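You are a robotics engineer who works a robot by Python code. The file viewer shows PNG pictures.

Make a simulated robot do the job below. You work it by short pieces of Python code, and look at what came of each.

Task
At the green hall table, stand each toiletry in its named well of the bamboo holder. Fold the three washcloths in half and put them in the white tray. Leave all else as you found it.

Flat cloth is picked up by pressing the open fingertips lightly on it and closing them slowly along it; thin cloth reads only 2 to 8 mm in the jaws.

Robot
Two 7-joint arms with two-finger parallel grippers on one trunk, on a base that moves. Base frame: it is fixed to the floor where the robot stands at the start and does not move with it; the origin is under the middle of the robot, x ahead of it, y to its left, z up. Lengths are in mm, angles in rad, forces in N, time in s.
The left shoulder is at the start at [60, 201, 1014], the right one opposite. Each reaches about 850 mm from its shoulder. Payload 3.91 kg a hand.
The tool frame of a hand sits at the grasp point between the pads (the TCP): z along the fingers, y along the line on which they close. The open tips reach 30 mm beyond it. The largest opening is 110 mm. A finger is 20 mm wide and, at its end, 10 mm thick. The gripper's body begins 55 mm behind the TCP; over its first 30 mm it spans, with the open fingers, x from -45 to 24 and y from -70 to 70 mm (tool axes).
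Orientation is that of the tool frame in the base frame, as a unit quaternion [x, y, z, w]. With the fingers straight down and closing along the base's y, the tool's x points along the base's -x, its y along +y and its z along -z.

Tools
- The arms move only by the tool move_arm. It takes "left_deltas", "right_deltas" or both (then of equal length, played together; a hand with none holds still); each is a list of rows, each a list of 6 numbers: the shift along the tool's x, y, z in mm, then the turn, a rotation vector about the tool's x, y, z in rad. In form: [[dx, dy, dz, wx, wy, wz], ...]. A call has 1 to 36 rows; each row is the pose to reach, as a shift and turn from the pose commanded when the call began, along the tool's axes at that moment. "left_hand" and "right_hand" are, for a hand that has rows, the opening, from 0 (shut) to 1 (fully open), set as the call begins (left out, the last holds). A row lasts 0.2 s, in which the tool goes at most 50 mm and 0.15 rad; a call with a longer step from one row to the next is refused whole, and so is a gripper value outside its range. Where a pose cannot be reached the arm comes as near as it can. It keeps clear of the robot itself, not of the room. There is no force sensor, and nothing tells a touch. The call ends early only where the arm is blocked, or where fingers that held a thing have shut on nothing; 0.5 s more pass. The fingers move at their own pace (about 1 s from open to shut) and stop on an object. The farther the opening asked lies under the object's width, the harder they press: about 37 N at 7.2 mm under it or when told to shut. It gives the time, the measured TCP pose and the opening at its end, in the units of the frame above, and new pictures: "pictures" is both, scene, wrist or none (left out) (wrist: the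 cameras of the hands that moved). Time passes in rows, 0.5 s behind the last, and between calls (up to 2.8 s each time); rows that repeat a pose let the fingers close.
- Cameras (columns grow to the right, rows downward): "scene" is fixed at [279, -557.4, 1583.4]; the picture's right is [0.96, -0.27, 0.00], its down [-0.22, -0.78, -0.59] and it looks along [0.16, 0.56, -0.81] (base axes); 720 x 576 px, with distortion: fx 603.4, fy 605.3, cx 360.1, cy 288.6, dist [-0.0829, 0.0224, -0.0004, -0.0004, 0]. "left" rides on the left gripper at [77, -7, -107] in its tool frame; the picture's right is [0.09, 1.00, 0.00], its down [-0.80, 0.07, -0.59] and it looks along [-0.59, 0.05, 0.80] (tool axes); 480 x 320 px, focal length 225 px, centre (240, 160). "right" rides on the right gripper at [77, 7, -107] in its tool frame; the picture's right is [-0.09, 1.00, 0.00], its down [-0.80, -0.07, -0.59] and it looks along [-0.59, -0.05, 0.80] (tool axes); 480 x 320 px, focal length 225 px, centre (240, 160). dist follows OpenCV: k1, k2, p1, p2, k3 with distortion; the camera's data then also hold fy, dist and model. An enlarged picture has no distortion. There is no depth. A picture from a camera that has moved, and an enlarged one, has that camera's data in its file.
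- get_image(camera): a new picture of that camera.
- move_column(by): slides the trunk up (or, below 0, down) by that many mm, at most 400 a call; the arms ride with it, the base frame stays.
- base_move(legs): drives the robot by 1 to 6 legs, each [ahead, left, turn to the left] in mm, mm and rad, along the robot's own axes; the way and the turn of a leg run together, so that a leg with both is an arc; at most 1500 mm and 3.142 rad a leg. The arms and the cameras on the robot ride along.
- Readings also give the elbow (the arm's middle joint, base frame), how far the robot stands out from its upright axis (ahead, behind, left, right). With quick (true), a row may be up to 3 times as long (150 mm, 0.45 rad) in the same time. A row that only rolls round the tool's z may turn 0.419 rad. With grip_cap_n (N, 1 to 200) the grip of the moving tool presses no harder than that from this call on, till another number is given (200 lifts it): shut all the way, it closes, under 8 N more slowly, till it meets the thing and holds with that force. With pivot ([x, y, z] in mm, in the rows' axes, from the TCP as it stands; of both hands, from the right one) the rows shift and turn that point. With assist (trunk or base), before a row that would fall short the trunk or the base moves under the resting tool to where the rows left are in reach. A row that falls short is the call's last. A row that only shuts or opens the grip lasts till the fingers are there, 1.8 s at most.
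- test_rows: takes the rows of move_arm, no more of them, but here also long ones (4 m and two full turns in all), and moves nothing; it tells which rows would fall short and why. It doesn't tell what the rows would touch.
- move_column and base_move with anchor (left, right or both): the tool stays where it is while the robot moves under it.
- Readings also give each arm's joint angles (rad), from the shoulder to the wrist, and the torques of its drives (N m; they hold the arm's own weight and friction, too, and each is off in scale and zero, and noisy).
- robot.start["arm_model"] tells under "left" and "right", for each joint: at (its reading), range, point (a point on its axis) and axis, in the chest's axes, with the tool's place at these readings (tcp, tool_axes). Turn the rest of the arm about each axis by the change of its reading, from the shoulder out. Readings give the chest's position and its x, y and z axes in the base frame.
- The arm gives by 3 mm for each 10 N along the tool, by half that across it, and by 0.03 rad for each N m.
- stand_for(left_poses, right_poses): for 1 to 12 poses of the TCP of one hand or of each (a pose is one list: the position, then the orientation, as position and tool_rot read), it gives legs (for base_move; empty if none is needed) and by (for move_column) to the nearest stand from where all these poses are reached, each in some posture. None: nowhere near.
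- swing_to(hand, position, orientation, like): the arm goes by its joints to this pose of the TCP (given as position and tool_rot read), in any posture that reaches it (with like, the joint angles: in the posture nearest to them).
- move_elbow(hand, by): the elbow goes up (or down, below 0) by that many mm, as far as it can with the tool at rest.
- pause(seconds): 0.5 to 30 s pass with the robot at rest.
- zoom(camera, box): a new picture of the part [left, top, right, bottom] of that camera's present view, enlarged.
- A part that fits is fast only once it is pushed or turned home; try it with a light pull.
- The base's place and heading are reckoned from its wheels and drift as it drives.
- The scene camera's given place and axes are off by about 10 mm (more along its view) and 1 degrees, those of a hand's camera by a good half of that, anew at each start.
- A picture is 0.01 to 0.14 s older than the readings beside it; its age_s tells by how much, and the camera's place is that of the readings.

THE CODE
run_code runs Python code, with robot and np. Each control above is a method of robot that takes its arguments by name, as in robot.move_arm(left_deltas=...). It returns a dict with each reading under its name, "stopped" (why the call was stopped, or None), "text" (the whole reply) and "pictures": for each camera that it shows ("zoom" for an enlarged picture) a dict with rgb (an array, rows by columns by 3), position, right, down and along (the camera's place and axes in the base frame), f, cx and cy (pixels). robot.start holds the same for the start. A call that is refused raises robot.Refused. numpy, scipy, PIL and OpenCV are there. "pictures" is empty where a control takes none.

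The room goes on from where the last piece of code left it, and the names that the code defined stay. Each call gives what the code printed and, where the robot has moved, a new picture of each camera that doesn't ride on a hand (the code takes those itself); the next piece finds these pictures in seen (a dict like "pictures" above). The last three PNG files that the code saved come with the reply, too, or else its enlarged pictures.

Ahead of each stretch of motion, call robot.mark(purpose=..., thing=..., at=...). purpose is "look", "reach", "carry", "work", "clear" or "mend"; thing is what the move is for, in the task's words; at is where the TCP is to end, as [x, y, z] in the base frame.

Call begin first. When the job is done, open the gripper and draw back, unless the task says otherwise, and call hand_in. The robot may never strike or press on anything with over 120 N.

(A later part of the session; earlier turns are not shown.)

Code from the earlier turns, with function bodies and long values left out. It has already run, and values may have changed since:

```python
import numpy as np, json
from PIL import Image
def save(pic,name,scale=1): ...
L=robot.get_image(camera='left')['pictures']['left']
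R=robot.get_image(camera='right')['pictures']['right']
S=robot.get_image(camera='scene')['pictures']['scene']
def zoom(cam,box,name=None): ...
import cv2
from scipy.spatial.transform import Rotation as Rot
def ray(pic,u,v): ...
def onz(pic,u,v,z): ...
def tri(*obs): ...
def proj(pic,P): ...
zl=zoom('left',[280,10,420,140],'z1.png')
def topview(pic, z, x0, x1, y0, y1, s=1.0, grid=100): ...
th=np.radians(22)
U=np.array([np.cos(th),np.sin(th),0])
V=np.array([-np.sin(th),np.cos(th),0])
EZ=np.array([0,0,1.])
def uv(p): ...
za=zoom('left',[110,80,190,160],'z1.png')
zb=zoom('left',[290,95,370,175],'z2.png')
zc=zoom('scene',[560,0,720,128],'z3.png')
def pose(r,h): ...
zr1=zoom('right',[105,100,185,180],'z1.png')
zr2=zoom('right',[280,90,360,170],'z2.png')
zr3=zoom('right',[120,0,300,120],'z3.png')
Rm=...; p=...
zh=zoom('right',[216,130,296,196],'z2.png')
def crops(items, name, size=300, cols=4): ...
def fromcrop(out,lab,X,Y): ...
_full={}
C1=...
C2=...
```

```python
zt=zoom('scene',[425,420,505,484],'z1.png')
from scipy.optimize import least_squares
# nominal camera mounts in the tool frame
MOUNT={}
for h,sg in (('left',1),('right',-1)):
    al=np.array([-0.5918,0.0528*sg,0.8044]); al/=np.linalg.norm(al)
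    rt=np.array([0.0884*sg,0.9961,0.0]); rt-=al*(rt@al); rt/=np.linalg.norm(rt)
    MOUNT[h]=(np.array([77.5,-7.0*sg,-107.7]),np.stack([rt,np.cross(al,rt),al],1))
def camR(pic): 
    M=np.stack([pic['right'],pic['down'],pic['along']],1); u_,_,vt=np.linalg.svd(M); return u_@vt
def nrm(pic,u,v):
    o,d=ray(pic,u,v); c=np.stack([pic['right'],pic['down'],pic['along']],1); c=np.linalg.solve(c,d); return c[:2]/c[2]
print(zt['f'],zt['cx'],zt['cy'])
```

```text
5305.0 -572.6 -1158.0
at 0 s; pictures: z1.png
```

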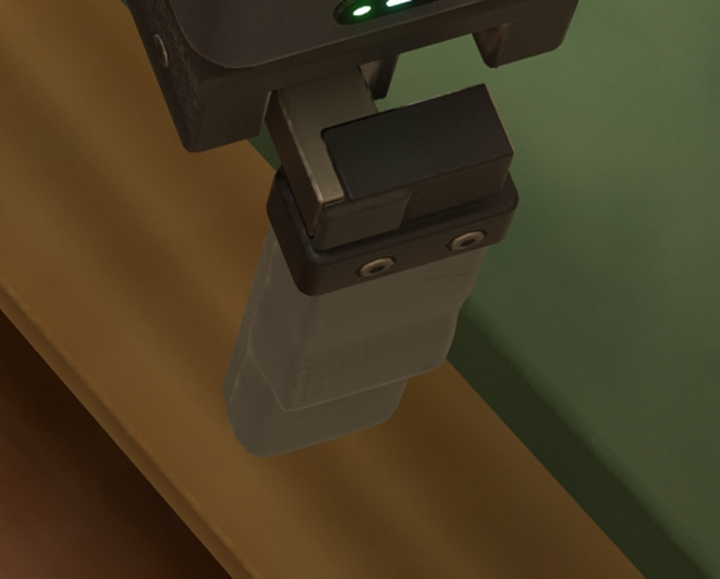

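```python
SC0=(np.array(S['position'],float),camR(S))
OBS=[]   # (view,point,xy,sigma)
VIEWS={'S':dict(cam='scene')}
def addview(name,h,r,st=0):
    p,Rm=pose(r,h); VIEWS[name]=dict(cam=h,p=p,R=Rm,st=st)
addview('L0','left',robot.start); addview('R0','right',robot.start)
def ob(view,pt,pic,u,v,sig=0.001): OBS.append((view,pt,nrm(pic,u,v),sig))
for lab,X,Y,vw,pt in [('sY1',143,160,'S','Y1'),('sY2',461,141,'S','Y2'),('sB1',730,145,'S','B1'),('sC1',1055,148,'S','C1'),('sC2',1059,740,'S','C2'),
    ('lY1',141,445,'L0','Y1'),('lY2',432,457,'L0','Y2'),('lB1',745,442,'L0','B1'),('rC1',1035,450,'R0','C1'),('rC3',749,763,'R0','C3')]:
    ob(vw,pt,*fromcrop(C1,lab,X,Y),sig=0.0006 if vw=='S' else 0.0012)
for lab,X,Y in [('l1',152,139),('l2',439,135),('l3',763,149),('l4',1065,151),('r1',153,436),('r2',459,448),('r3',750,439),('r4',1060,427)]:
    ob('L0' if lab[0]=='l' else 'R0','T:s'+lab[1],*fromcrop(C2,lab,X,Y),sig=0.001)
for vw,pic,q,pt in [('L0',za,(235,87),'T:f+-'),('L0',za,(250,200),'T:f--'),('L0',zb,(211,86),'T:f++'),('L0',zb,(178,184),'T:f-+'),
    ('R0',zr1,(263,86),'T:f+-'),('R0',zr1,(295,178),'T:f--'),('R0',zr2,(213,77),'T:f++'),('R0',zr2,(201,175),'T:f-+')]:
    ob(vw,pt,pic,*q,sig=0.003)
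pL,RL=pose(robot.start,'left'); pR,RR=pose(robot.start,'right')
FIXED={'Ltip':pL+RL@np.array([0,-64,28.5]),'Rtip':pR+RR@np.array([0,-64,28.5])}
ob('S','Ltip',*fromcrop(C1,'sLtip',185,765),sig=0.0015); ob('S','Rtip',zt,328,440,sig=0.002)
ZOFF={k:4.0 for k in ('Y1','Y2','B1','C1','C2','C3')}   # height above table
ZSIG={}
NST=1; STSIG={}
CAL={}
def st_T(x):  # reported -> world
    c,s=np.cos(x[2]),np.sin(x[2]); return np.array([[c,-s,0],[s,c,0],[0,0,1.]]),np.array([x[0],x[1],0])
def campose(view,par):
    vw=VIEWS[view] if isinstance(view,str) else view
    c=vw['cam']; x=par[c]
    if c=='scene': return SC0[0]+x[:3],SC0[1]@Rot.from_rotvec(x[3:]).as_matrix()
    t=MOUNT[c][0]+x[:3]; Rc=MOUNT[c][1]@Rot.from_rotvec(x[3:]).as_matrix()
    o=vw['p']+vw['R']@t; Rw=vw['R']@Rc
    if vw['st']>0:
        A,b=st_T(par['st%d'%vw['st']]); o=A@o+b; Rw=A@Rw
    return o,Rw
def toolpt(n,g):
    if n[2]=='s':
        i=int(n[3]); return np.array([g[0],[-g[2],-g[3],g[3],g[2]][i-1],g[1]])
    return np.array([g[4]*(1 if n[3]=='+' else -1),g[5]*(1 if n[4]=='+' else -1),g[6]])
def solve(verbose=True):
    global CAL
    names=sorted({o[1] for o in OBS if not o[1].startswith('T:') and o[1] not in FIXED})
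    blocks=[('scene',np.zeros(6)),('left',np.zeros(6)),('right',np.zeros(6)),('g',np.array([24,-62,45,25,9.5,55,30.])),('zt',np.array([740.]))]
    blocks+=[('st%d'%k,np.zeros(3)) for k in range(1,NST)]
    par0={k:CAL.get(k,v) for k,v in blocks}
    for n in names:
        if n in CAL: blocks.append((n,CAL[n])); continue
        oo=[o for o in OBS if o[1]==n]; A=np.zeros((3,3));b=np.zeros(3)
        for o in oo:
            c,Rw=campose(o[0],par0); d=Rw@np.r_[o[2],1]; d/=np.linalg.norm(d); M=np.eye(3)-np.outer(d,d);A+=M;b+=M@c
        if n in ZOFF or len(oo)<2: blocks.append((n,c+d*(740+ZOFF.get(n,0)-c[2])/d[2]))
        else: blocks.append((n,np.linalg.solve(A,b)))
    x0=np.concatenate([CAL.get(k,v) for k,v in blocks]); idx={};i=0
    for k,v in blocks: idx[k]=slice(i,i+len(v)); i+=len(v)
    def res(x,det=False):
        par={k:x[s] for k,s in idx.items()}; r=[]; cp={v:campose(v,par) for v in {o[0] for o in OBS}}
        for vw,pt,xy,sg in OBS:
            if pt.startswith('T:'):
                c=VIEWS[vw]['cam']; q=(MOUNT[c][1]@Rot.from_rotvec(par[c][3:]).as_matrix()).T@(toolpt(pt,par['g'])-MOUNT[c][0]-par[c][:3])
            else:
                o,Rw=cp[vw]; q=Rw.T@((FIXED[pt] if pt in FIXED else par[pt])-o)
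            r.append((q[:2]/q[2]-xy)/sg)
        if det: return r
        r.append(par['scene']/np.array([12,12,15,.017,.017,.017]))
        for c in('left','right'): r.append(par[c]/np.array([5,5,6,.009,.009,.009]))
        g=par['g']; r.append([(g[0]-24)/2,(g[4]-9.7)/0.7,(g[5]-55)/0.3,(g[6]-30)/0.7])
        for k in range(1,NST): r.append(par['st%d'%k]/np.array(STSIG.get(k,[20,20,.03])))
        for n in names:
            if n in ZOFF: r.append([(par[n][2]-par['zt'][0]-ZOFF[n])/ZSIG.get(n,1.0)])
        return np.concatenate(r)
    s=least_squares(res,x0,x_scale='jac',loss='soft_l1',f_scale=2.0)
    CAL={k:s.x[sl] for k,sl in idx.items()}
    cov=np.linalg.pinv(s.jac.T@s.jac,rcond=1e-14); sd=np.sqrt(np.diag(cov))
    if verbose:
        for k in('scene','left','right'): print(k,CAL[k][:3],np.degrees(CAL[k][3:]).round(2).tolist(),'sd',sd[idx[k]][:3],np.degrees(sd[idx[k]][3:]).round(2).tolist())
        print('g',CAL['g'],'zt',CAL['zt'],sd[idx['zt']],'cost',round(s.cost,1))
        for k in range(1,NST): print('st',k,CAL['st%d'%k][:2],np.degrees(CAL['st%d'%k][2]).round(2))
        bad=[(o[0],o[1],r.round(1).tolist()) for o,r in zip(OBS,res(s.x,True)) if np.abs(r).max()>2]
        print('outliers',bad)
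solve()
for k in ZOFF: print(k,CAL[k],uv(CAL[k]))
```

```text
scene [-8.8 -3.2 21.8] [-0.6, -0.73, 0.82] sd [5.5 3.7 7.6] [0.35, 0.35, 0.24]
left [-9.3  2.2  4.4] [-0.14, 0.4, 0.11] sd [0.7 0.2 1.1] [0.29, 0.11, 0.05]
right [-2.5  4.3 -2.1] [-0.12, 0.45, -0.54] sd [0.8 0.4 1.1] [0.29, 0.13, 0.06]
g [ 23.8 -63.1  45.2  24.8   9.5  55.1  29.9] zt [752.3] [1.6] cost 8.7
outliers []
Y1 [299.1 336.3 755.9] [403.3 199.8 755.9]
Y2 [535.  422.6 756.3] [654.4 191.4 756.3]
B1 [319.3 293.8 756.7] [406.1 152.8 756.7]
C1 [665.1 105.9 756.4] [ 656.3 -151.   756.4]
C2 [ 753.7 -127.1  756.3] [ 651.2 -400.2  756.3]
C3 [ 517.  -212.4  756.3] [ 399.7 -390.6  756.3]
at 0 s; pictures: none, as the robot has not moved
```

```python
def fix(pic,view):
    o,Rw=campose(view,CAL); q=dict(pic); q['position']=o; q['right'],q['down'],q['along']=Rw[:,0],Rw[:,1],Rw[:,2]; return q
ZT=float(CAL['zt'][0])
Sf=fix(S,'S'); Lf=fix(L,'L0'); Rf=fix(R,'R0')
print('table',[uv(onz(Sf,*q,ZT)) for q in [(169,117),(342,39),(720,322),(585,575),(280,242)]])
print('right wall',[uv(onz(fix(zr3,'R0'),*q,0)) for q in [(40,0),(165,195)]])
print('front edge R',[uv(onz(Rf,*q,ZT)) for q in [(160,147),(476,4)]])
print('left edge L',[uv(onz(Lf,*q,ZT)) for q in [(413,0),(392,170)]])
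zcf=fix(zc,'S')
for z in (1100,1125,1150):
    print(z,'far junction',uv(onz(zcf,45,10,z+3)),uv(onz(zcf,700,345,z+3)),'FR',uv(onz(Sf,650,181,z)),'FL',uv(onz(Sf,429,41,z)),'corner',uv(onz(Sf,650,187,z)),uv(onz(Sf,345,0,z)))
def tview(pic,z,u0,u1,v0,v1,s=2.0,grid=50):
    q=dict(pic); A=np.stack([U,V,EZ])
    for k in('position','right','down','along'): q[k]=A@np.array(pic[k])
    return topview(q,z,u0,u1,v0,v1,s,grid)
Image.fromarray(tview(Sf,ZT,250,950,-850,550,1.0,100)).save('t1.png')
zH=zoom('scene',[575,290,720,490],'z1.png')
zP=zoom('scene',[410,100,590,290],'z2.png')
```

```text
table [array([359.4, 500.4, 752.3]), array([838.3, 493.4, 752.3]), array([ 833.6, -572.4,  752.3]), array([ 347.7, -684.4,  752.3]), array([352.1,  40.3, 752.3])]
right wall [array([  55. , -784.6,    0. ]), array([ 364.2, -781.6,    0. ])]
front edge R [array([ 346.5, -625.8,  752.3]), array([ 350.7, -164.2,  752.3])]
left edge L [array([476.8, 504.5, 752.3]), array([722.5, 505.8, 752.3])]
1100 far junction [ 864.4  -95.4 1103. ] [ 866.1 -366.1 1103. ] FR [ 619.6 -426.9 1100. ] FL [ 608.7  -46.7 1100. ] corner [ 611.2 -432.9 1100. ] [ 583.9  124.8 1100. ]
1125 far junction [ 823.4 -121.6 1128. ] [ 825.  -378.8 1128. ] FR [ 591.  -436.5 1125. ] FL [ 580.6  -75.2 1125. ] corner [ 583.  -442.2 1125. ] [ 557.1   87.9 1125. ]
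1150 far junction [ 782.4 -147.7 1153. ] [ 783.9 -391.5 1153. ] FR [ 562.3 -446.1 1150. ] FL [ 552.5 -103.6 1150. ] corner [ 554.7 -451.5 1150. ] [ 530.2   51.  1150. ]
at 0 s; pictures: t1.png, z1.png, z2.png
```

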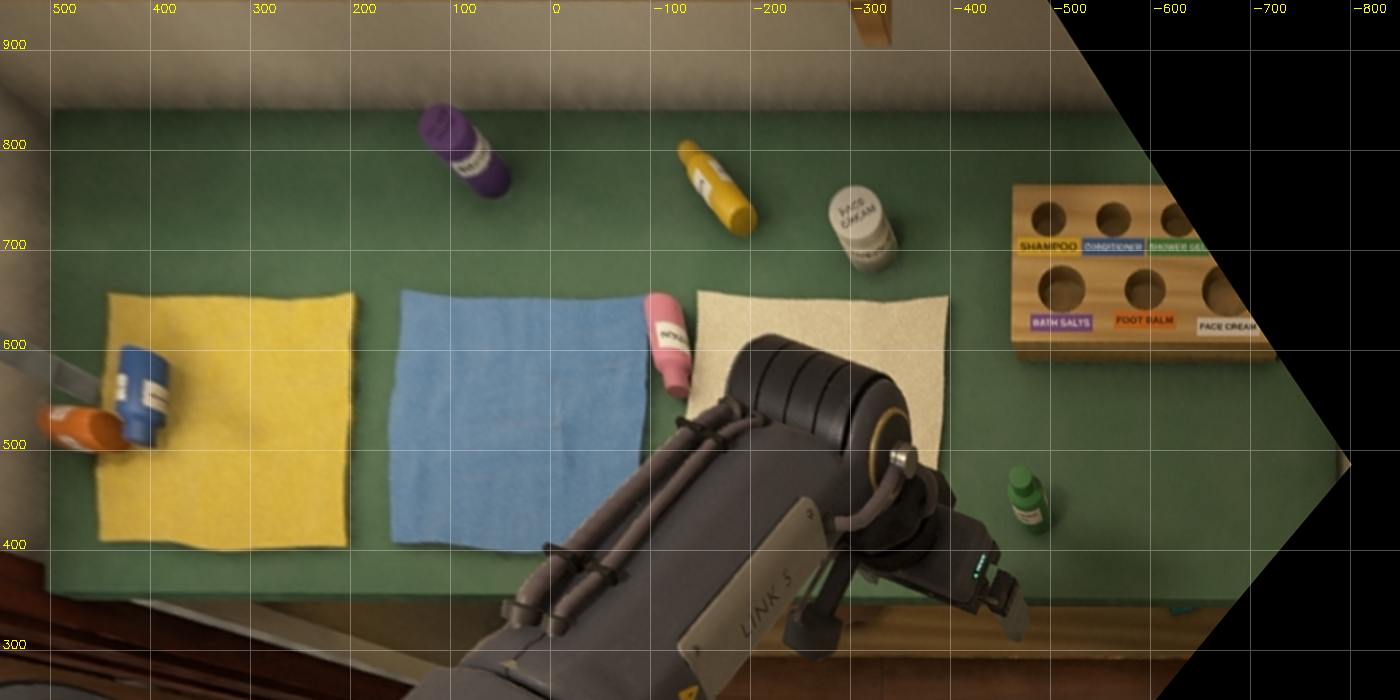

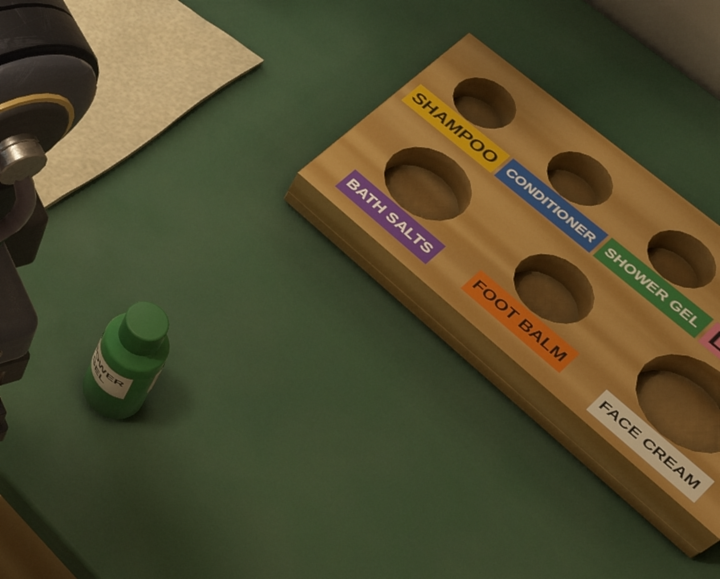

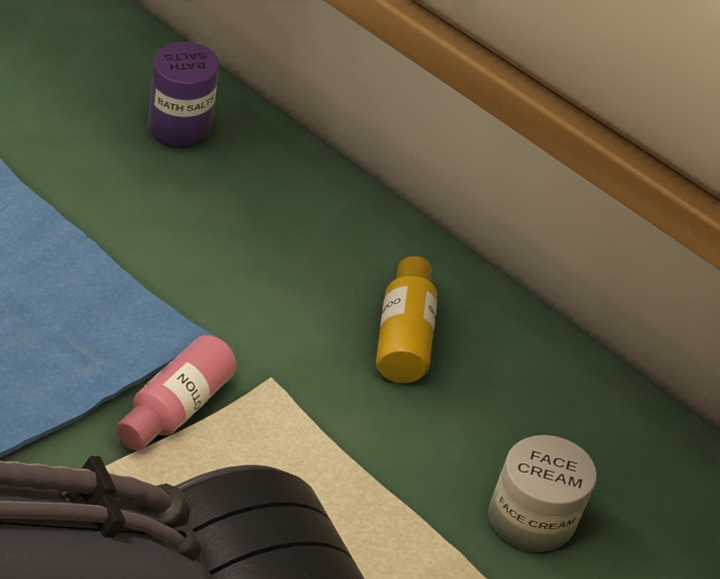

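```python
ZS={}
for k,(u,v) in dict(pink=(441,227),yellow=(517,203),purple=(443,129),cream=(562,260),green=(526,418),blue=(257,99)).items():
    ZS[k]=zoom('scene',[u-40,v-32,u+40,v+32])
def mont(ims,cols):
    ims=[np.asarray(i).astype(np.uint8) for i in ims]
    H=max(i.shape[0] for i in ims);W=max(i.shape[1] for i in ims)
    ims=[np.pad(i,((0,H-i.shape[0]),(0,W-i.shape[1]),(0,0))) for i in ims]
    while len(ims)%cols: ims.append(np.zeros_like(ims[0]))
    return np.vstack([np.hstack(ims[i:i+cols]) for i in range(0,len(ims),cols)])
def basis(a):
    a=np.array(a,float);a/=np.linalg.norm(a); t=np.cross(a,[0,0,1.]) if abs(a[2])<0.9 else np.cross(a,[1.,0,0]); t/=np.linalg.norm(t); return a,t,np.cross(a,t)
def projN(pic,P):
    q=P-pic['position']; w=q@pic['along']; return np.stack([pic['cx']+pic['f']*(q@pic['right'])/w,pic['cy']+pic['f']*(q@pic['down'])/w],-1)
ANG=np.linspace(0,2*np.pi,48,endpoint=False)
def ring(c,a,r):
    a,t,b=basis(a); return c+r*(np.outer(np.cos(ANG),t)+np.outer(np.sin(ANG),b))
def parts(b,a,d):
    # d: dict(r,h[,rc,hb]) ; list of convex point sets
    r,h=d['r'],d['h']; e=1.5
    if 'rc' in d:
        hb=d['hb']; rc=d['rc']
        return [np.vstack([ring(b+a*s,a,q) for s,q in((0,r-e),(e,r),(hb-6,r),(hb-2,r-2),(hb,rc+1))]),np.vstack([ring(b+a*s,a,q) for s,q in((hb,rc),(h-1,rc),(h,rc-1))])]
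    return [np.vstack([ring(b+a*s,a,q) for s,q in((0,r-e),(e,r),(h-1,r),(h,r-1))])]
def hulls(pic,b,a,d): return [cv2.convexHull(projN(pic,P).astype(np.float32)) for P in parts(b,a,d)]
def overlay(pic,objs,col=(0,255,255),gam=0.8):
    im=np.clip(255*(np.asarray(pic['rgb'])/255.)**gam,0,255).astype(np.uint8).copy()
    for b,a,d in objs:
        for H in hulls(pic,b,a,d): cv2.polylines(im,[np.round(H*16).astype(np.int32)],True,col,1,cv2.LINE_AA,4)
    return im
Image.fromarray(mont([ZS[k]['rgb'] for k in('pink','yellow','purple','cream')],2)).save('m1.png')
Image.fromarray(mont([ZS[k]['rgb'] for k in('green','blue')],2)).save('m2.png')
print([z['rgb'].shape for z in ZS.values()])
```

```text
[(579, 720, 3), (579, 720, 3), (579, 720, 3), (579, 720, 3), (579, 720, 3), (579, 720, 3)]
at 0 s; pictures: m1.png, m2.png
```

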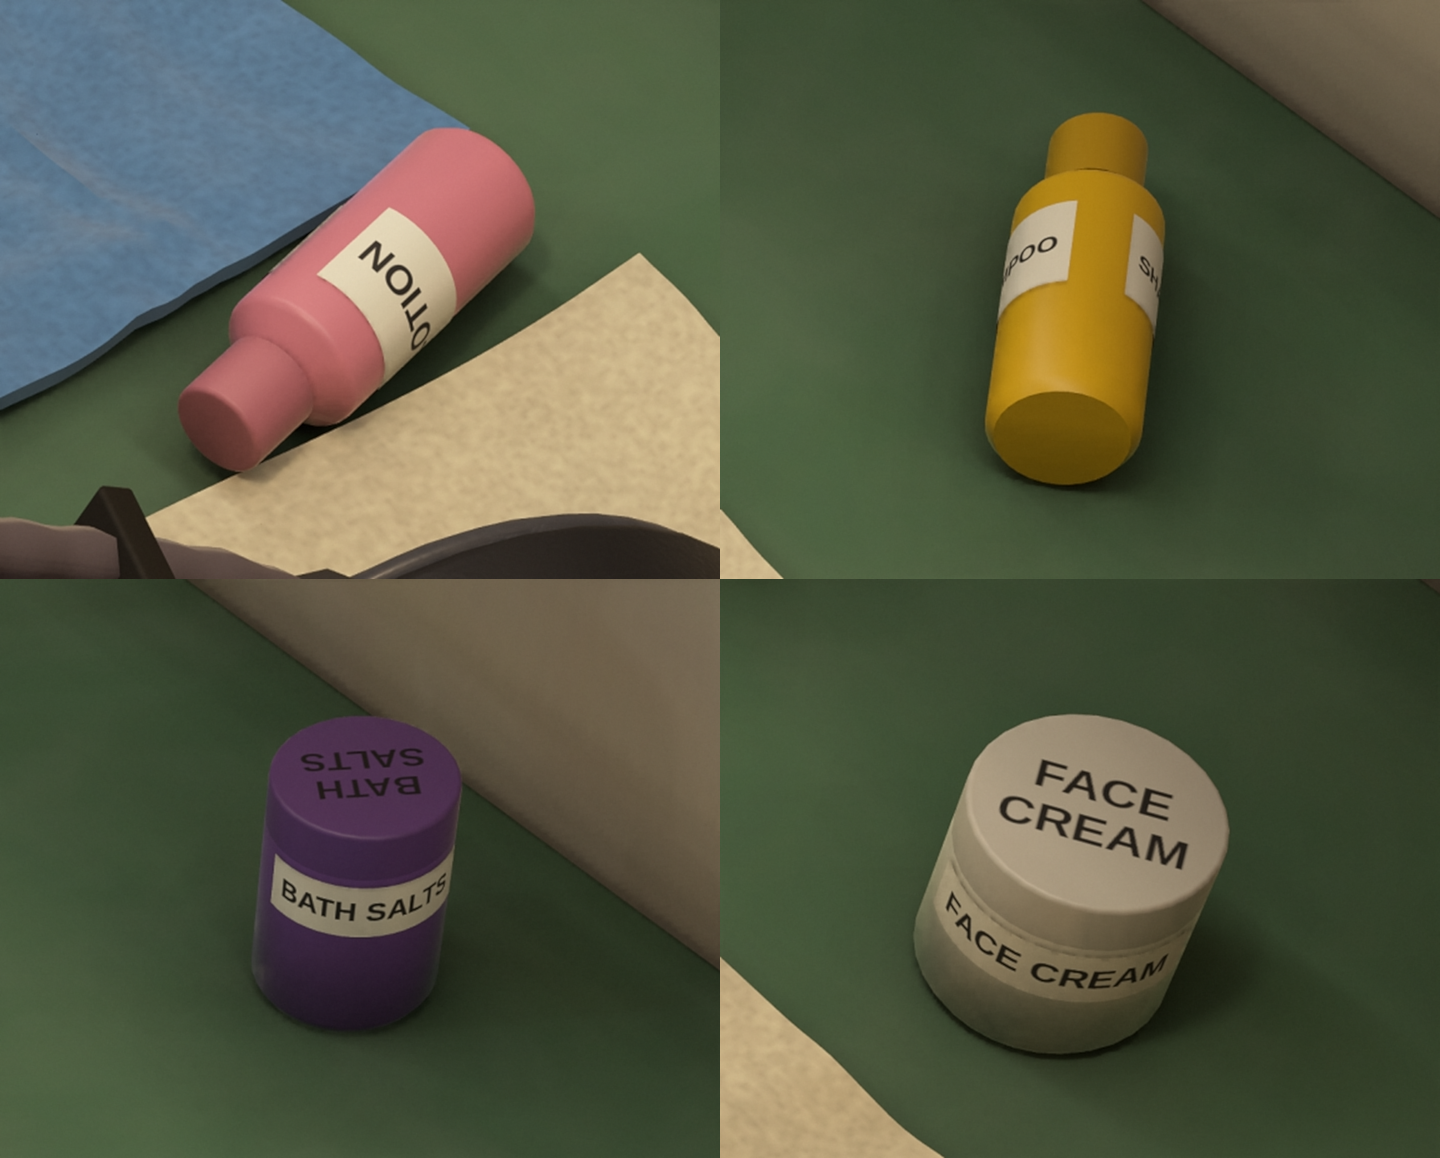

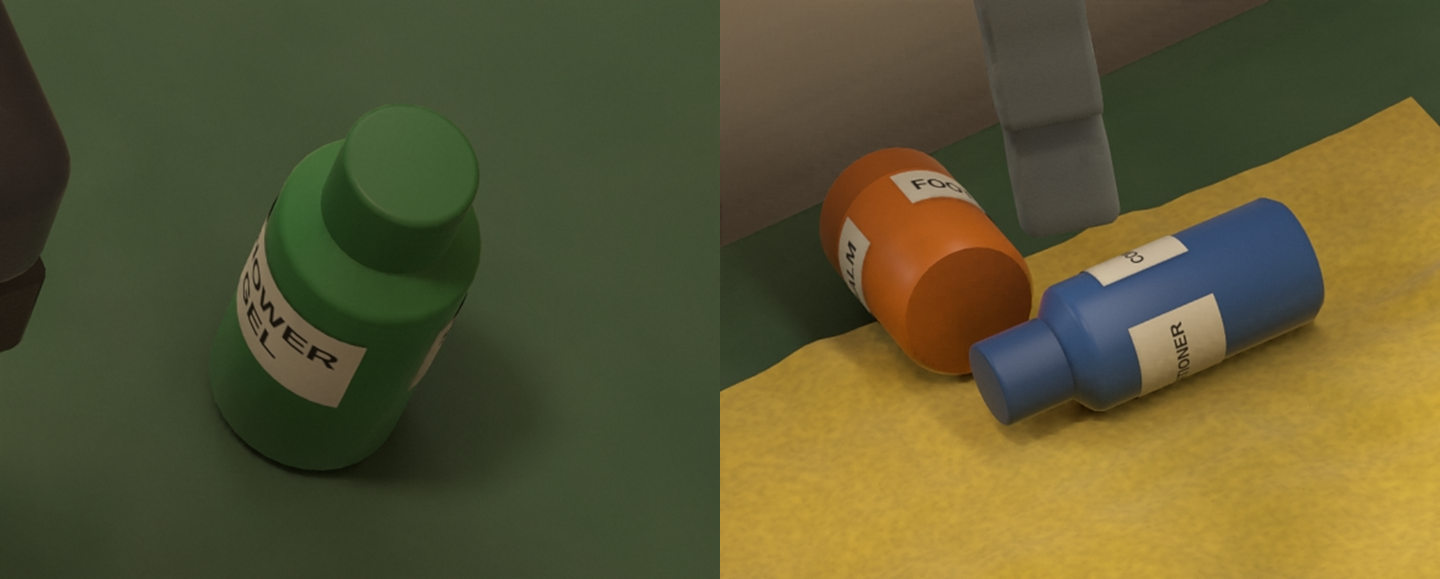

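```python
def sdist(pic,b,a,d,pts):
    Hs=hulls(pic,b,a,d)
    return np.array([max(cv2.pointPolygonTest(H,(float(x),float(y)),True) for H in Hs) for x,y in pts])
def W(u,v,z): return u*U+v*V+z*EZ
def az(deg): return np.cos(np.radians(deg))*U+np.sin(np.radians(deg))*V
CP=dict(
 pink=(np.array([(450,127),(500,146),(535,212),(524,250),(460,313),(384,387),(335,425),(240,471),(192,445),(178,408),(200,371),(229,330),(241,299),(330,217),(410,143)]),(0,0)),
 yellow=(np.array([(1098,112),(1049,145),(1146,140),(1017,207),(1165,225),(1000,310),(1156,330),(986,415),(1145,425),(1065,485),(1010,468),(1120,467),(1040,182),(1148,186)]),(720,0)),
 purple=(np.array([(365,715),(300,733),(430,730),(269,775),(462,778),(260,870),(450,880),(252,965),(438,980),(345,1029),(285,1013),(405,1015)]),(0,579)),
 cream=(np.array([(1075,714),(1000,737),(1170,745),(1229,830),(967,785),(940,860),(914,935),(950,1012),(1060,1053),(1140,1025),(1190,935),(1220,868)]),(720,579)),
 green=(np.array([(402,105),(355,123),(460,130),(479,175),(480,245),(300,160),(275,200),(237,290),(210,375),(245,445),(320,470),(385,440),(430,355),(468,292)]),(0,0)),
 blue=(np.array([(1262,198),(1305,230),(1323,285),(1312,320),(1230,355),(1140,396),(1100,411),(1005,423),(978,392),(969,355),(1000,334),(1050,287),(1130,252),(1200,222),(1045,407)]),(720,0)),
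 orange=(np.array([(895,148),(845,167),(820,222),(830,260),(868,312),(905,358),(945,374),(1031,290),(1020,256),(985,212),(935,160)]),(720,0)))
INIT=dict(pink=(630,-130,190,0),yellow=(712,-205,35,0),purple=(772,58,None,0),cream=(703,-320,None,0),green=(432,-483,None,0),blue=(585,385,180,4),orange=(505,410,88,4))
OBJ={}
for k,(pts,off) in CP.items():
    pic=fix(ZS['blue' if k=='orange' else k],'S'); pts=pts-np.array(off); u0,v0,an,dz=INIT[k]
    bottle=k in('pink','yellow','green','blue')
    def mk(x):
        d=dict(r=x[3],h=x[4])
        if bottle: d.update(rc=x[5],hb=x[4]*x[6])
        if an is None: return W(x[0],x[1],ZT),EZ,d
        return W(x[0],x[1],ZT+dz+x[3]),az(x[2]),d
    def f(x): return np.r_[sdist(pic,*mk(x),pts),(x[2]-(an or 0))*0.01,(x[5]-10.5)*.1,(x[6]-.79)*20]
    s=least_squares(f,[u0,v0,an or 0,15 if bottle else 21,80 if bottle else 58,10.5,.79],diff_step=None,x_scale=[1,1,1,1,1,1,.01],jac=lambda x:np.array([(f(x+e)-f(x-e))/(2*e.sum()) for e in np.diag([.05,.05,.05,.05,.05,.05,.001])]).T)
    OBJ[k]=mk(s.x); print(k,s.x.round(2).tolist(),'rms',np.sqrt(np.mean(s.fun**2)).round(1))
Image.fromarray(mont([overlay(fix(ZS[k],'S'),[OBJ[k]]+([OBJ['orange']] if k=='blue' else []))[::,::] for k in ZS],3)).resize((1620,868)).save('m1.png')
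Image.fromarray(mont([overlay(fix(zl,'L0'),[OBJ['blue'],OBJ['orange']]),overlay(fix(zh,'R0'),[OBJ['green']]),overlay(Rf,[OBJ['yellow'],OBJ['pink']])],3)).save('m2.png')
zHf=fix(zH,'S')
print('holder bottom corners',uv(onz(zHf,285,201,ZT)),uv(onz(zHf,695,560,ZT)))
for h in (20,25,30): print(h,'top',uv(onz(zHf,299,173,ZT+h)),uv(onz(zHf,470,33,ZT+h)),[uv(onz(zHf,*q,ZT+h))[:2] for q in [(484.5,102.5),(580,178.5),(681,259),(428,183.5),(554,289),(690,403)]])
```

```text
pink [633.96, -123.6, 190.13, 16.31, 86.68, 11.24, 0.78] rms 1.1
yellow [716.03, -201.82, 38.13, 16.18, 86.56, 10.82, 0.78] rms 1.0
purple [771.7, 57.8, 0.0, 21.98, 57.57, 10.5, 0.79] rms 1.1
cream [699.56, -323.8, 0.0, 24.75, 47.67, 10.5, 0.79] rms 0.8
green [429.35, -486.31, 0.0, 16.03, 87.8, 10.53, 0.78] rms 1.3
blue [582.72, 379.06, 176.23, 15.84, 87.89, 9.88, 0.79] rms 0.7
orange [504.85, 410.37, 83.64, 19.01, 45.49, 10.5, 0.79] rms 1.2
holder bottom corners [ 589.1 -469.3  752.3] [ 589.1 -726.8  752.3]
20 top [ 596.2 -466.1  772.3] [ 748.6 -467.5  772.3] [array([ 714.9, -502.2]), array([ 714.4, -565.5]), array([ 713.9, -628.4]), array([ 646.5, -515. ]), array([ 645.9, -596.6]), array([ 645.3, -677.6])]
25 top [ 592.9 -467.   777.3] [ 744.3 -468.4  777.3] [array([ 710.9, -502.9]), array([ 710.4, -565.8]), array([ 709.8, -628.4]), array([ 642.9, -515.7]), array([ 642.3, -596.8]), array([ 641.6, -677.2])]
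30 top [ 589.5 -468.   782.3] [ 740.1 -469.3  782.3] [array([ 706.8, -503.6]), array([ 706.3, -566.2]), array([ 705.8, -628.3]), array([ 639.2, -516.3]), array([ 638.6, -596.9]), array([ 638. , -676.9])]
at 0 s; pictures: m1.png, m2.png
```

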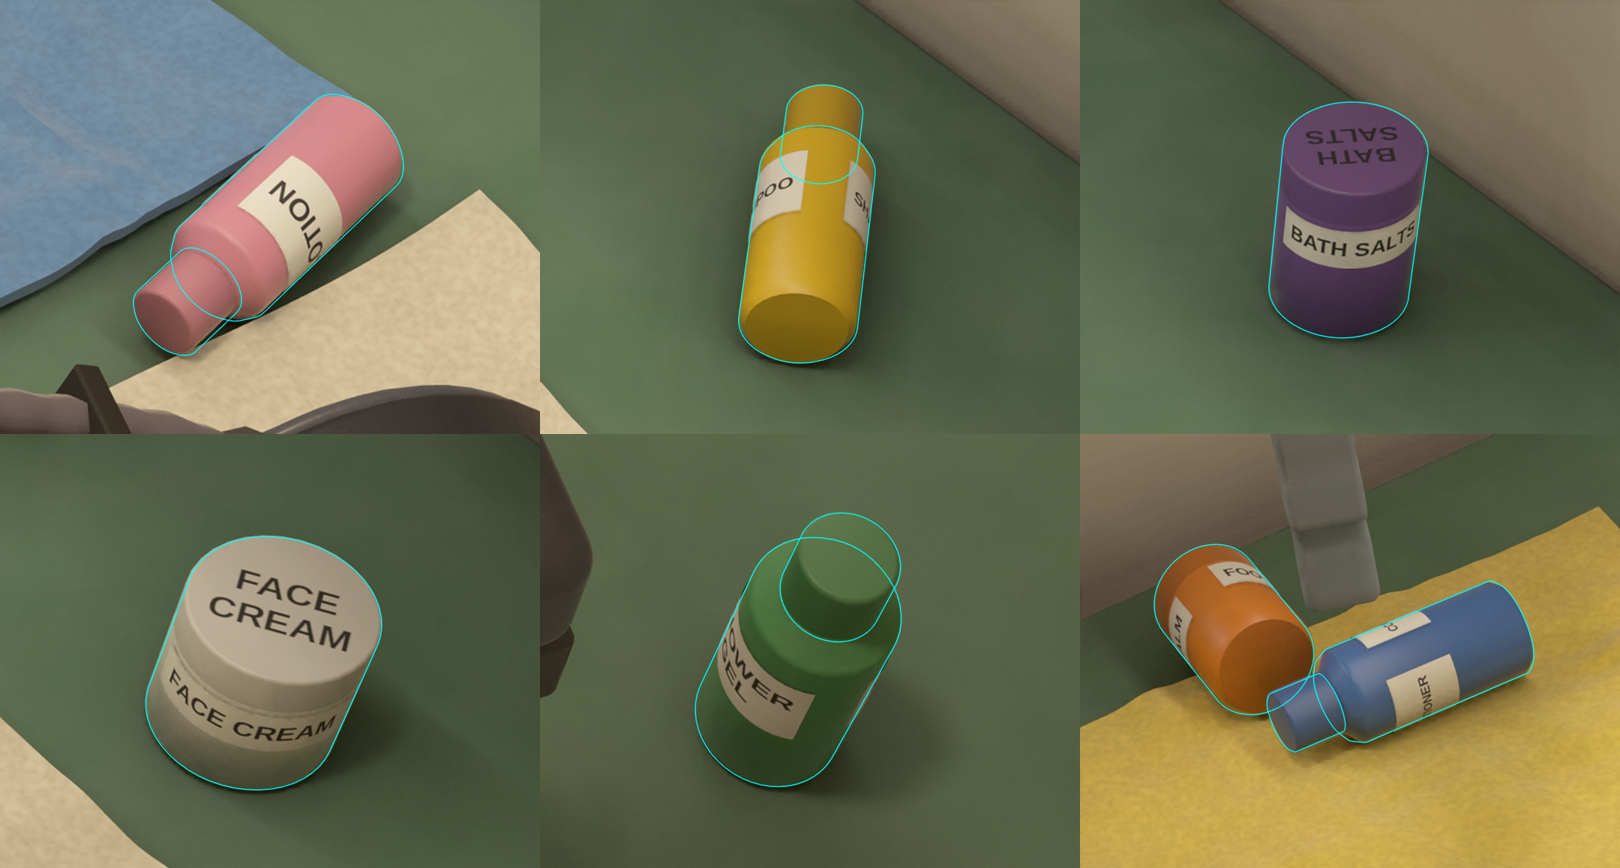

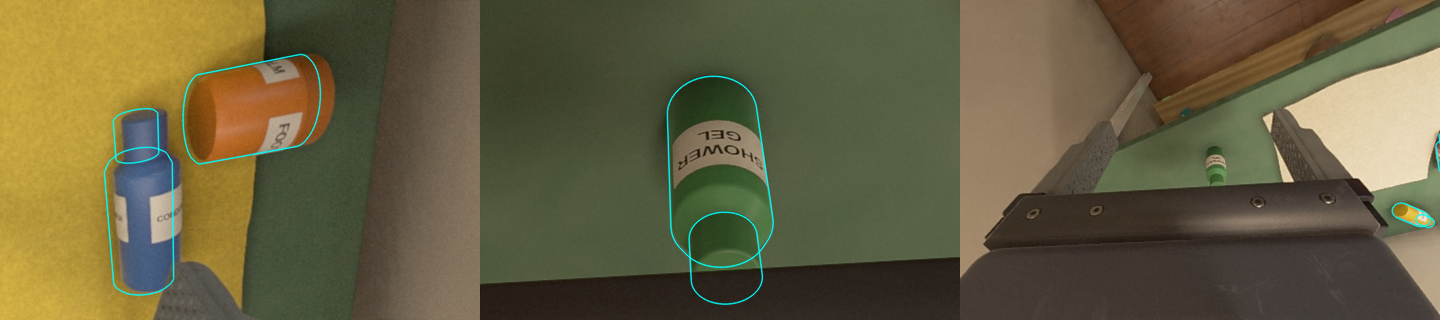

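```python
AM=robot.start['arm_model']
def rodr(a,t):
    K=np.array([[0,-a[2],a[1]],[a[2],0,-a[0]],[-a[1],a[0],0]]); return np.eye(3)+np.sin(t)*K+(1-np.cos(t))*K@K
ARM={h:dict(at=np.array(m['at']),rng=np.array(m['range']),pt=np.array(m['point']),ax=np.array(m['axis'])/np.linalg.norm(m['axis'],axis=1)[:,None],tcp=np.array(m['tcp']),R=np.array(m['tool_axes']).T) for h,m in AM.items()}
def fk(h,q):
    m=ARM[h]; A=np.eye(3);b=np.zeros(3);P=[];X=[]
    for i in range(7):
        P.append(A@m['pt'][i]+b); X.append(A@m['ax'][i])
        Ri=rodr(m['ax'][i],q[i]-m['at'][i]); b=A@(m['pt'][i]-Ri@m['pt'][i])+b; A=A@Ri
    return A@m['tcp']+b,A@m['R'],np.array(P),np.array(X)
def ik(h,p,Rt,q0,it=60,qpref=None):
    m=ARM[h]; q=np.array(q0,float); lo,hi=m['rng'][:,0]+.03,m['rng'][:,1]-.03
    for k in range(it):
        pp,Rr,P,X=fk(h,q); e=np.r_[(p-pp)/300,Rot.from_matrix(Rt@Rr.T).as_rotvec()]
        if np.linalg.norm(e)<1e-3 and (qpref is None or k>3): break
        J=np.vstack([np.cross(X,pp-P).T/300,X.T])
        w=np.ones(7)
        for _ in range(2):
            Jw=J*w; Ji=Jw.T@np.linalg.inv(Jw@Jw.T+2e-3*np.eye(6)); dq=w*(Ji@e)
            hit=((q+dq<lo)&(dq<0))|((q+dq>hi)&(dq>0))
            if not hit.any(): break
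            w[hit]=0.02
        if qpref is not None and k<4: dq+=w*((np.eye(7)-Ji@Jw)@(0.05*w*(qpref-q)))
        n=np.abs(dq).max(); dq*=min(1,0.3/max(n,1e-9)); q=np.clip(q+dq,lo,hi)
    pp,Rr,P,X=fk(h,q)
    return q,np.linalg.norm(p-pp),np.linalg.norm(Rot.from_matrix(Rt@Rr.T).as_rotvec()),P
def toolR(azd,tilt,roll=0):
    # tool points along table azimuth azd, tilt deg off straight down; roll 0: camera behind/below
    f=az(azd); t=np.radians(tilt); z=np.sin(t)*f-np.cos(t)*EZ; y=np.cross(EZ,f); x=np.cross(y,z)
    return np.stack([x,y,z],1)@rodr(np.array([0,0,1.]),np.radians(roll))
def chest(u,v,z=1014,hd=0): return W(u,v,z),np.stack([az(hd),az(hd+90),EZ],1)
def interp(p0,R0,p1,R1,n):
    rv=Rot.from_matrix(R0.T@R1).as_rotvec()
    return [(p0+(p1-p0)*t,R0@Rot.from_rotvec(rv*t).as_matrix()) for t in np.linspace(0,1,n+1)[1:]]
def simpath(h,ch,q,poses,n=8,quiet=False):
    c,Rc=ch; p0,R0,_,_=fk(h,q); p0=c+Rc@p0; R0=Rc@R0; out=[]
    for p1,R1 in poses:
        worst=0
        for p,Rm in interp(p0,R0,p1,R1,n):
            q,e1,e2,P=ik(h,Rc.T@(p-c),Rc.T@Rm,q,qpref=ARM[h]['at']); worst=max(worst,e1+300*e2)
        mg=np.minimum(q-ARM[h]['rng'][:,0],ARM[h]['rng'][:,1]-q)
        if not quiet: print(h,'tcp',uv(p1),'err %.0f'%worst,'q',q.round(2).tolist(),'margin %.2f'%mg.min(),'elb',uv(c+Rc@P[3]),'wr',uv(c+Rc@P[5]))
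        p0,R0=p1,R1; out.append((q.copy(),worst,mg.min()))
    return out
WELL=dict(yellow=(706.8,-503.6),blue=(706.3,-566.2),green=(705.8,-628.3),pink=(705.3,-690.6),purple=(639.2,-516.3),orange=(638.6,-596.9),cream=(638,-676.9))
CH=chest(45,-160)
qR=np.array(robot.start['right_joint angles']); qL=np.array(robot.start['left_joint angles'])
o=simpath('right',CH,qR,[(W(420,-486,812),toolR(0,35)),(W(696,-628,860),toolR(0,35)),(W(696,-628,818),toolR(0,35)),(W(560,-420,900),toolR(0,45,-90)),(W(575,-134,782),toolR(10,45,-179))])
o2=simpath('right',CH,o[2][0],[(W(560,-420,900),toolR(0,45,90)),(W(575,-134,782),toolR(10,45,179))])
simpath('right',CH,o[2][0],[(W(695,-690,818),toolR(0,45)),(W(690,-324,800),toolR(0,45)),(W(600,-50,850),toolR(30,50)),(W(760,50,805),toolR(32,50))])
simpath('left',CH,qL,[(W(570,382,790),toolR(-3,0)),(W(505,412,790),toolR(84,30)),(W(500,0,900),toolR(20,30)),(W(720,-198,785),toolR(38,30))]);
```

```text
right tcp [ 420. -486.  812.] err 0 q [0.17, 0.47, -0.45, 2.4, -0.55, -0.46, -0.03] margin 0.25 elb [ 254.2 -490.1 1288.3] wr [ 302.5 -486.1  980. ]
right tcp [ 696. -628.  860.] err 0 q [0.67, 0.85, 0.36, 1.16, -0.49, 0.5, -0.28] margin 1.12 elb [ 303.2 -586.3 1169. ] wr [ 578.4 -628.  1028. ]
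right tcp [ 696. -628.  818.] err 0 q [0.63, 0.92, 0.25, 1.15, -0.35, 0.41, -0.38] margin 1.12 elb [ 319.6 -581.2 1153.7] wr [ 578.4 -628.   986. ]
right tcp [ 560. -420.  900.] err 0 q [-0.53, 0.58, -0.83, 2.12, -0.65, -0.31, -1.03] margin 0.53 elb [ 262.1 -371.7 1312.6] wr [ 415.3 -420.1 1045.2]
right tcp [ 575. -134.  782.] err 0 q [-1.21, 1.51, -0.98, 1.83, -0.56, -0.41, -1.68] margin 0.55 elb [ 222.5  -71.7 1140.8] wr [ 432.3 -158.9  927.1]
right tcp [ 560. -420.  900.] err 0 q [0.09, 0.43, -0.07, 2.12, 0.47, -0.27, 0.78] margin 0.53 elb [ 243.5 -478.6 1298.9] wr [ 415.1 -420.  1045. ]
right tcp [ 575. -134.  782.] err 0 q [-0.13, 1.16, 0.4, 1.83, 0.82, -0.87, 2.08] margin 0.82 elb [ 410.8 -371.3 1154.9] wr [ 432.4 -159.2  927.1]
right tcp [ 695. -690.  818.] err 0 q [0.88, 0.99, 0.51, 1.09, -0.33, 0.33, -0.64] margin 1.05 elb [ 284.  -629.4 1114.4] wr [ 550.1 -690.   963. ]
right tcp [ 690. -324.  800.] err 0 q [-0.36, 1.05, -0.49, 1.62, 0.09, -0.22, 0.03] margin 1.01 elb [ 377.6 -322.2 1208.2] wr [ 545.1 -324.1  945. ]
right tcp [600. -50. 850.] err 0 q [-0.79, 1.07, -0.36, 1.7, 0.08, -0.27, -0.03] margin 0.96 elb [ 312.1 -219.2 1238.8] wr [ 464.1 -128.6  981.8]
right tcp [760.  50. 805.] err 0 q [-0.55, 1.6, -0.21, 0.58, -0.19, 0.27, 0.11] margin 0.46 elb [ 391.1 -191.6 1066.2] wr [626.8 -33.4 936.8]
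left tcp [570. 382. 790.] err 0 q [0.6, 0.95, -0.03, 0.95, -0.3, 1.06, -0.54] margin 0.92 elb [ 329.6  254.2 1147.6] wr [569.8 382.  995. ]
left tcp [505. 412. 790.] err 0 q [0.07, 0.96, -0.89, 1.5, -0.07, 0.37, 1.03] margin 1.10 elb [ 378.8  126.  1191.4] wr [494.2 310.1 967.5]
left tcp [500.  -0. 900.] err 0 q [-1.12, 0.77, -1.05, 2.13, 0.07, 0.2, 0.54] margin 0.52 elb [ 205.8  -73.1 1315.6] wr [ 403.7  -34.9 1077.5]
left tcp [ 720. -198.  785.] err 0 q [-0.68, 1.6, -0.75, 0.64, -0.03, 0.97, 1.28] margin 0.46 elb [ 367.1 -160.8 1077.9] wr [ 639.  -261.   962.6]
at 0 s; pictures: none, as the robot has not moved
```

```python
def leg(d,t):
    if abs(t)<1e-6: return [float(d[0]),float(d[1]),0.0]
    Vm=np.array([[np.sin(t),-(1-np.cos(t))],[1-np.cos(t),np.sin(t)]])/t
    a=np.linalg.solve(Vm,d[:2]); return [float(a[0]),float(a[1]),float(t)]
def show(r):
    for h in('left','right'):
        p,Rm=pose(r,h); print(h,'uvz',uv(p),'z',np.round([Rm[:,2]@U,Rm[:,2]@V,Rm[2,2]],2).tolist(),'grip',r[h+'_grip_width'],'q',np.round(r[h+'_joint angles'],2).tolist(),'elb',uv(np.array(r[h+'_elbow'])))
    print('t',r['time_s'],'stopped',r['stopped'],'chest',uv(np.array(r['chest position'])),'base',r['robot x, y, heading'])
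lg=leg(W(40,-160,0),th); print(lg)
robot.mark(purpose='reach',thing='shower gel',at=W(470,-469,965).tolist())
r=robot.base_move(legs=[lg]); LAST=r
show(r); print(r['text'])
L1=robot.get_image(camera='left')['pictures']['left']; save(L1,'l.png',2)
R1=robot.get_image(camera='right')['pictures']['right']; save(R1,'r.png',2)
```

```text
[70.22513353026689, -150.34990607189175, 0.3839724354387525]
left uvz [369.6 305.5 943.9] z [-0.0, -0.0, -1.0] grip 110.0 q [0.58, 0.14, -0.06, 1.81, -0.32, 1.0, -0.49] elb [ 139.5  179.8 1320. ]
right uvz [ 474.3 -466.9  965.8] z [-0.0, 0.0, -1.0] grip 110.0 q [0.08, 0.28, -0.06, 1.76, -0.38, 1.09, 0.04] elb [ 197.6 -480.  1317. ]
t 1.7 stopped None chest [  42.8 -161.5 1014.1] base [97.5, -135.7, 0.394]
time_s: 1.7
left_position: [228.3, 421.7, 943.9]
left_tool_rot: [-0.196, 0.981, -0.001, -0.001]
left_grip_width: 110.0
left_joint angles: [0.583, 0.143, -0.059, 1.813, -0.323, 0.997, -0.489]
left_joint torques: [-2.58, -9.33, 2.06, -4.93, -0.1, 0.1, 0.1]
left_elbow: [62.0, 219.0, 1320.0]
right_position: [614.7, -255.2, 965.8]
right_tool_rot: [-0.195, 0.981, 0.0, -0.001]
right_grip_width: 110.0
right_joint angles: [0.079, 0.279, -0.061, 1.758, -0.375, 1.086, 0.037]
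right_joint torques: [-5.47, -10.36, 2.66, -4.8, -0.05, -0.01, -0.07]
right_elbow: [363.0, -371.0, 1317.0]
trunk travel left (down, up): [-458.0, 132.0]
robot x, y, heading: [97.5, -135.7, 0.394]
stands out: [480.0, 290.0, 540.0, 380.0]
chest position: [100.2, -133.7, 1014.1]
chest axes: [[0.9238, 0.3828, -0.001], [-0.3828, 0.9238, -0.0008], [0.0006, 0.0011, 1.0]]
at 2 s; pictures: scene, l.png, r.png
```

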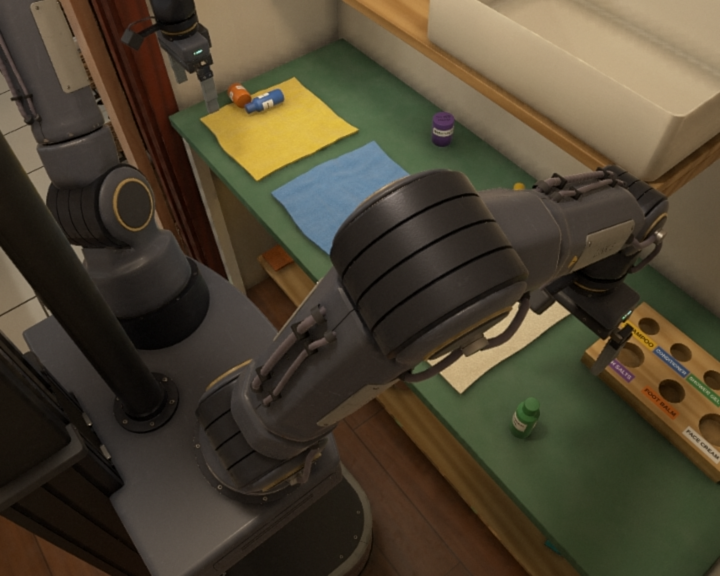

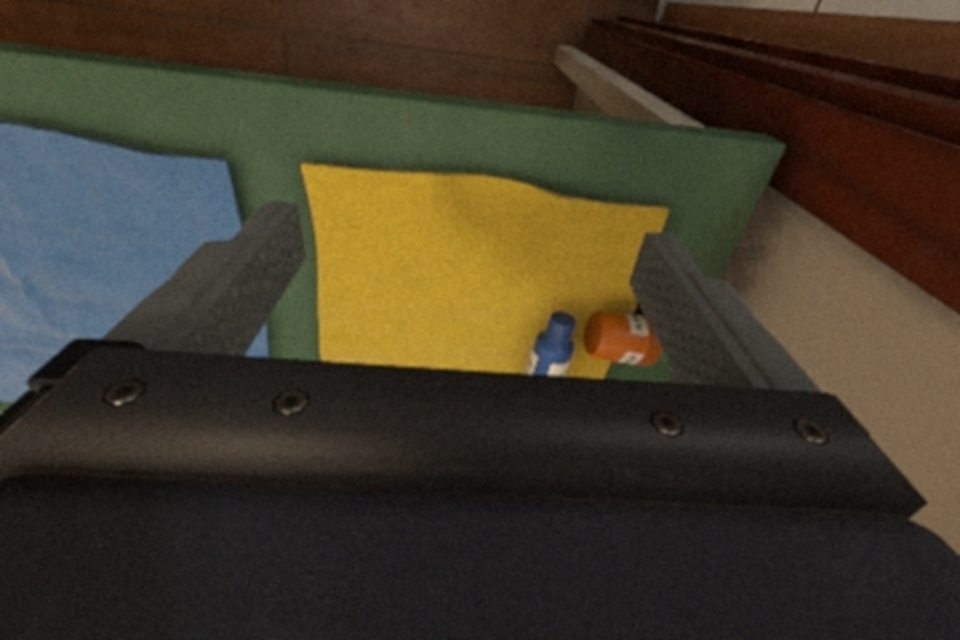

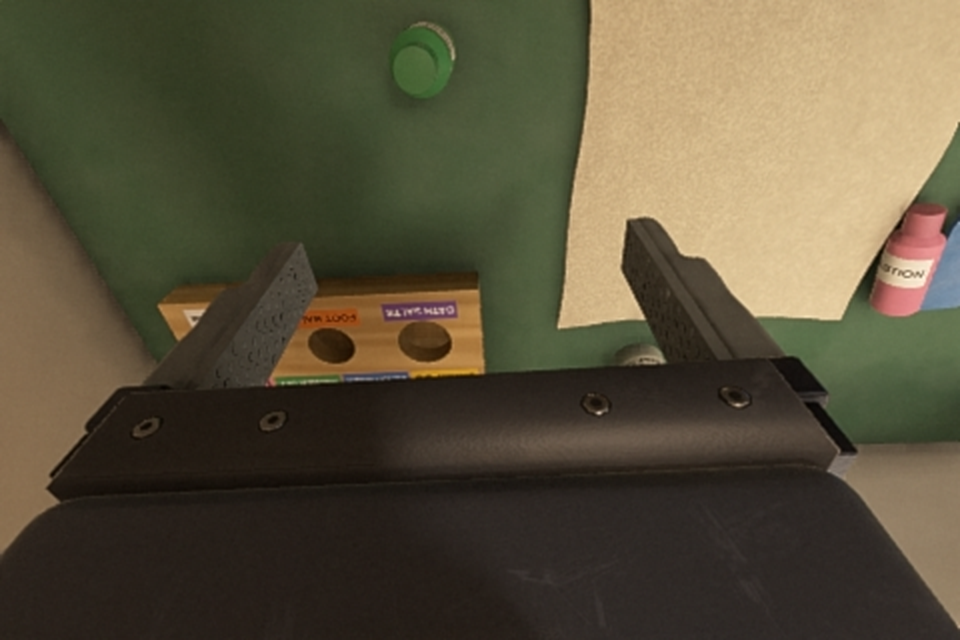

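```python
NST=2; CAL['st1']=np.zeros(3); CURST=1
addview('L1','left',LAST,1); addview('R1','right',LAST,1)
GUESS=dict(Y4=W(410,449,ZT+4),TC=W(355,503,ZT),H1=W(589.5,-468,ZT+30),H2=W(589.5,-726,ZT+30),H3=W(740,-469,ZT+30),G=W(429.4,-486.3,ZT+87.5),B3=W(405,-90,ZT+4))
def P3(n): return CAL[n] if n in CAL else (FIXED[n] if n in FIXED else GUESS[n])
BASEPIC={'scene':S,'left':L,'right':R}
def viewpic(view):
    return fix(BASEPIC[VIEWS[view]['cam']],view)
def zoomat(view,P,hw):
    cam=VIEWS[view]['cam']; Wd,H=(720,576) if cam=='scene' else (480,320); hh=hw*H/Wd
    u,v=proj(viewpic(view),P); cu=min(max(u,hw),Wd-hw);cv=min(max(v,hh),H-hh)
    z=robot.zoom(camera=cam,box=[int(round(cu-hw)),int(round(cv-hh)),int(round(cu+hw)),int(round(cv+hh))])['pictures']['zoom']
    return fix(z,view)
CR={}
def lookpts(items,name,size=300,cols=4,win=150):
    global CR
    tiles=[];CR={}
    for view,pt in items:
        z=zoomat(view,P3(pt),60 if view=='S' else 40); c=proj(z,P3(pt))
        x0=int(round(c[0]-win/2));y0=int(round(c[1]-win/2))
        t=cv2.warpAffine(np.asarray(z['rgb']).astype(np.uint8),np.array([[1,0,-x0],[0,1,-y0]],float),(win,win))
        t=cv2.resize(t,(size,size),interpolation=cv2.INTER_CUBIC); t=np.clip(255*(t/255.)**0.7,0,255).astype(np.uint8)
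        cv2.putText(t,view+' '+pt,(3,14),0,0.5,(255,255,255),1)
        cc=((c-[x0,y0]+.5)*size/win-.5).round().astype(int); cv2.circle(t,tuple(map(int,cc)),2,(255,0,0),-1)
        CR[(view,pt)]=(z,x0,y0,len(tiles),size,cols,win); tiles.append(t)
    Image.fromarray(mont(tiles,cols)).save(name)
def click(view,pt,X,Y,sig=None):
    z,x0,y0,i,size,cols,win=CR[(view,pt)]
    ob(view,pt,z,x0+(X-(i%cols)*size+.5)*win/size-.5,y0+(Y-(i//cols)*size+.5)*win/size-.5,sig or (0.0006 if view=='S' else 0.0012))
lookpts([('L1','Y1'),('L1','Y4'),('L1','B1'),('L1','TC'),('R1','C1'),('R1','C2'),('R1','H1'),('R1','H2'),('S','Y4'),('S','TC'),('S','H1'),('S','H3'),('S','C3'),('S','G'),('R1','G')],'c1.png',win=200)
```

```text
at 2 s; pictures: c1.png
```

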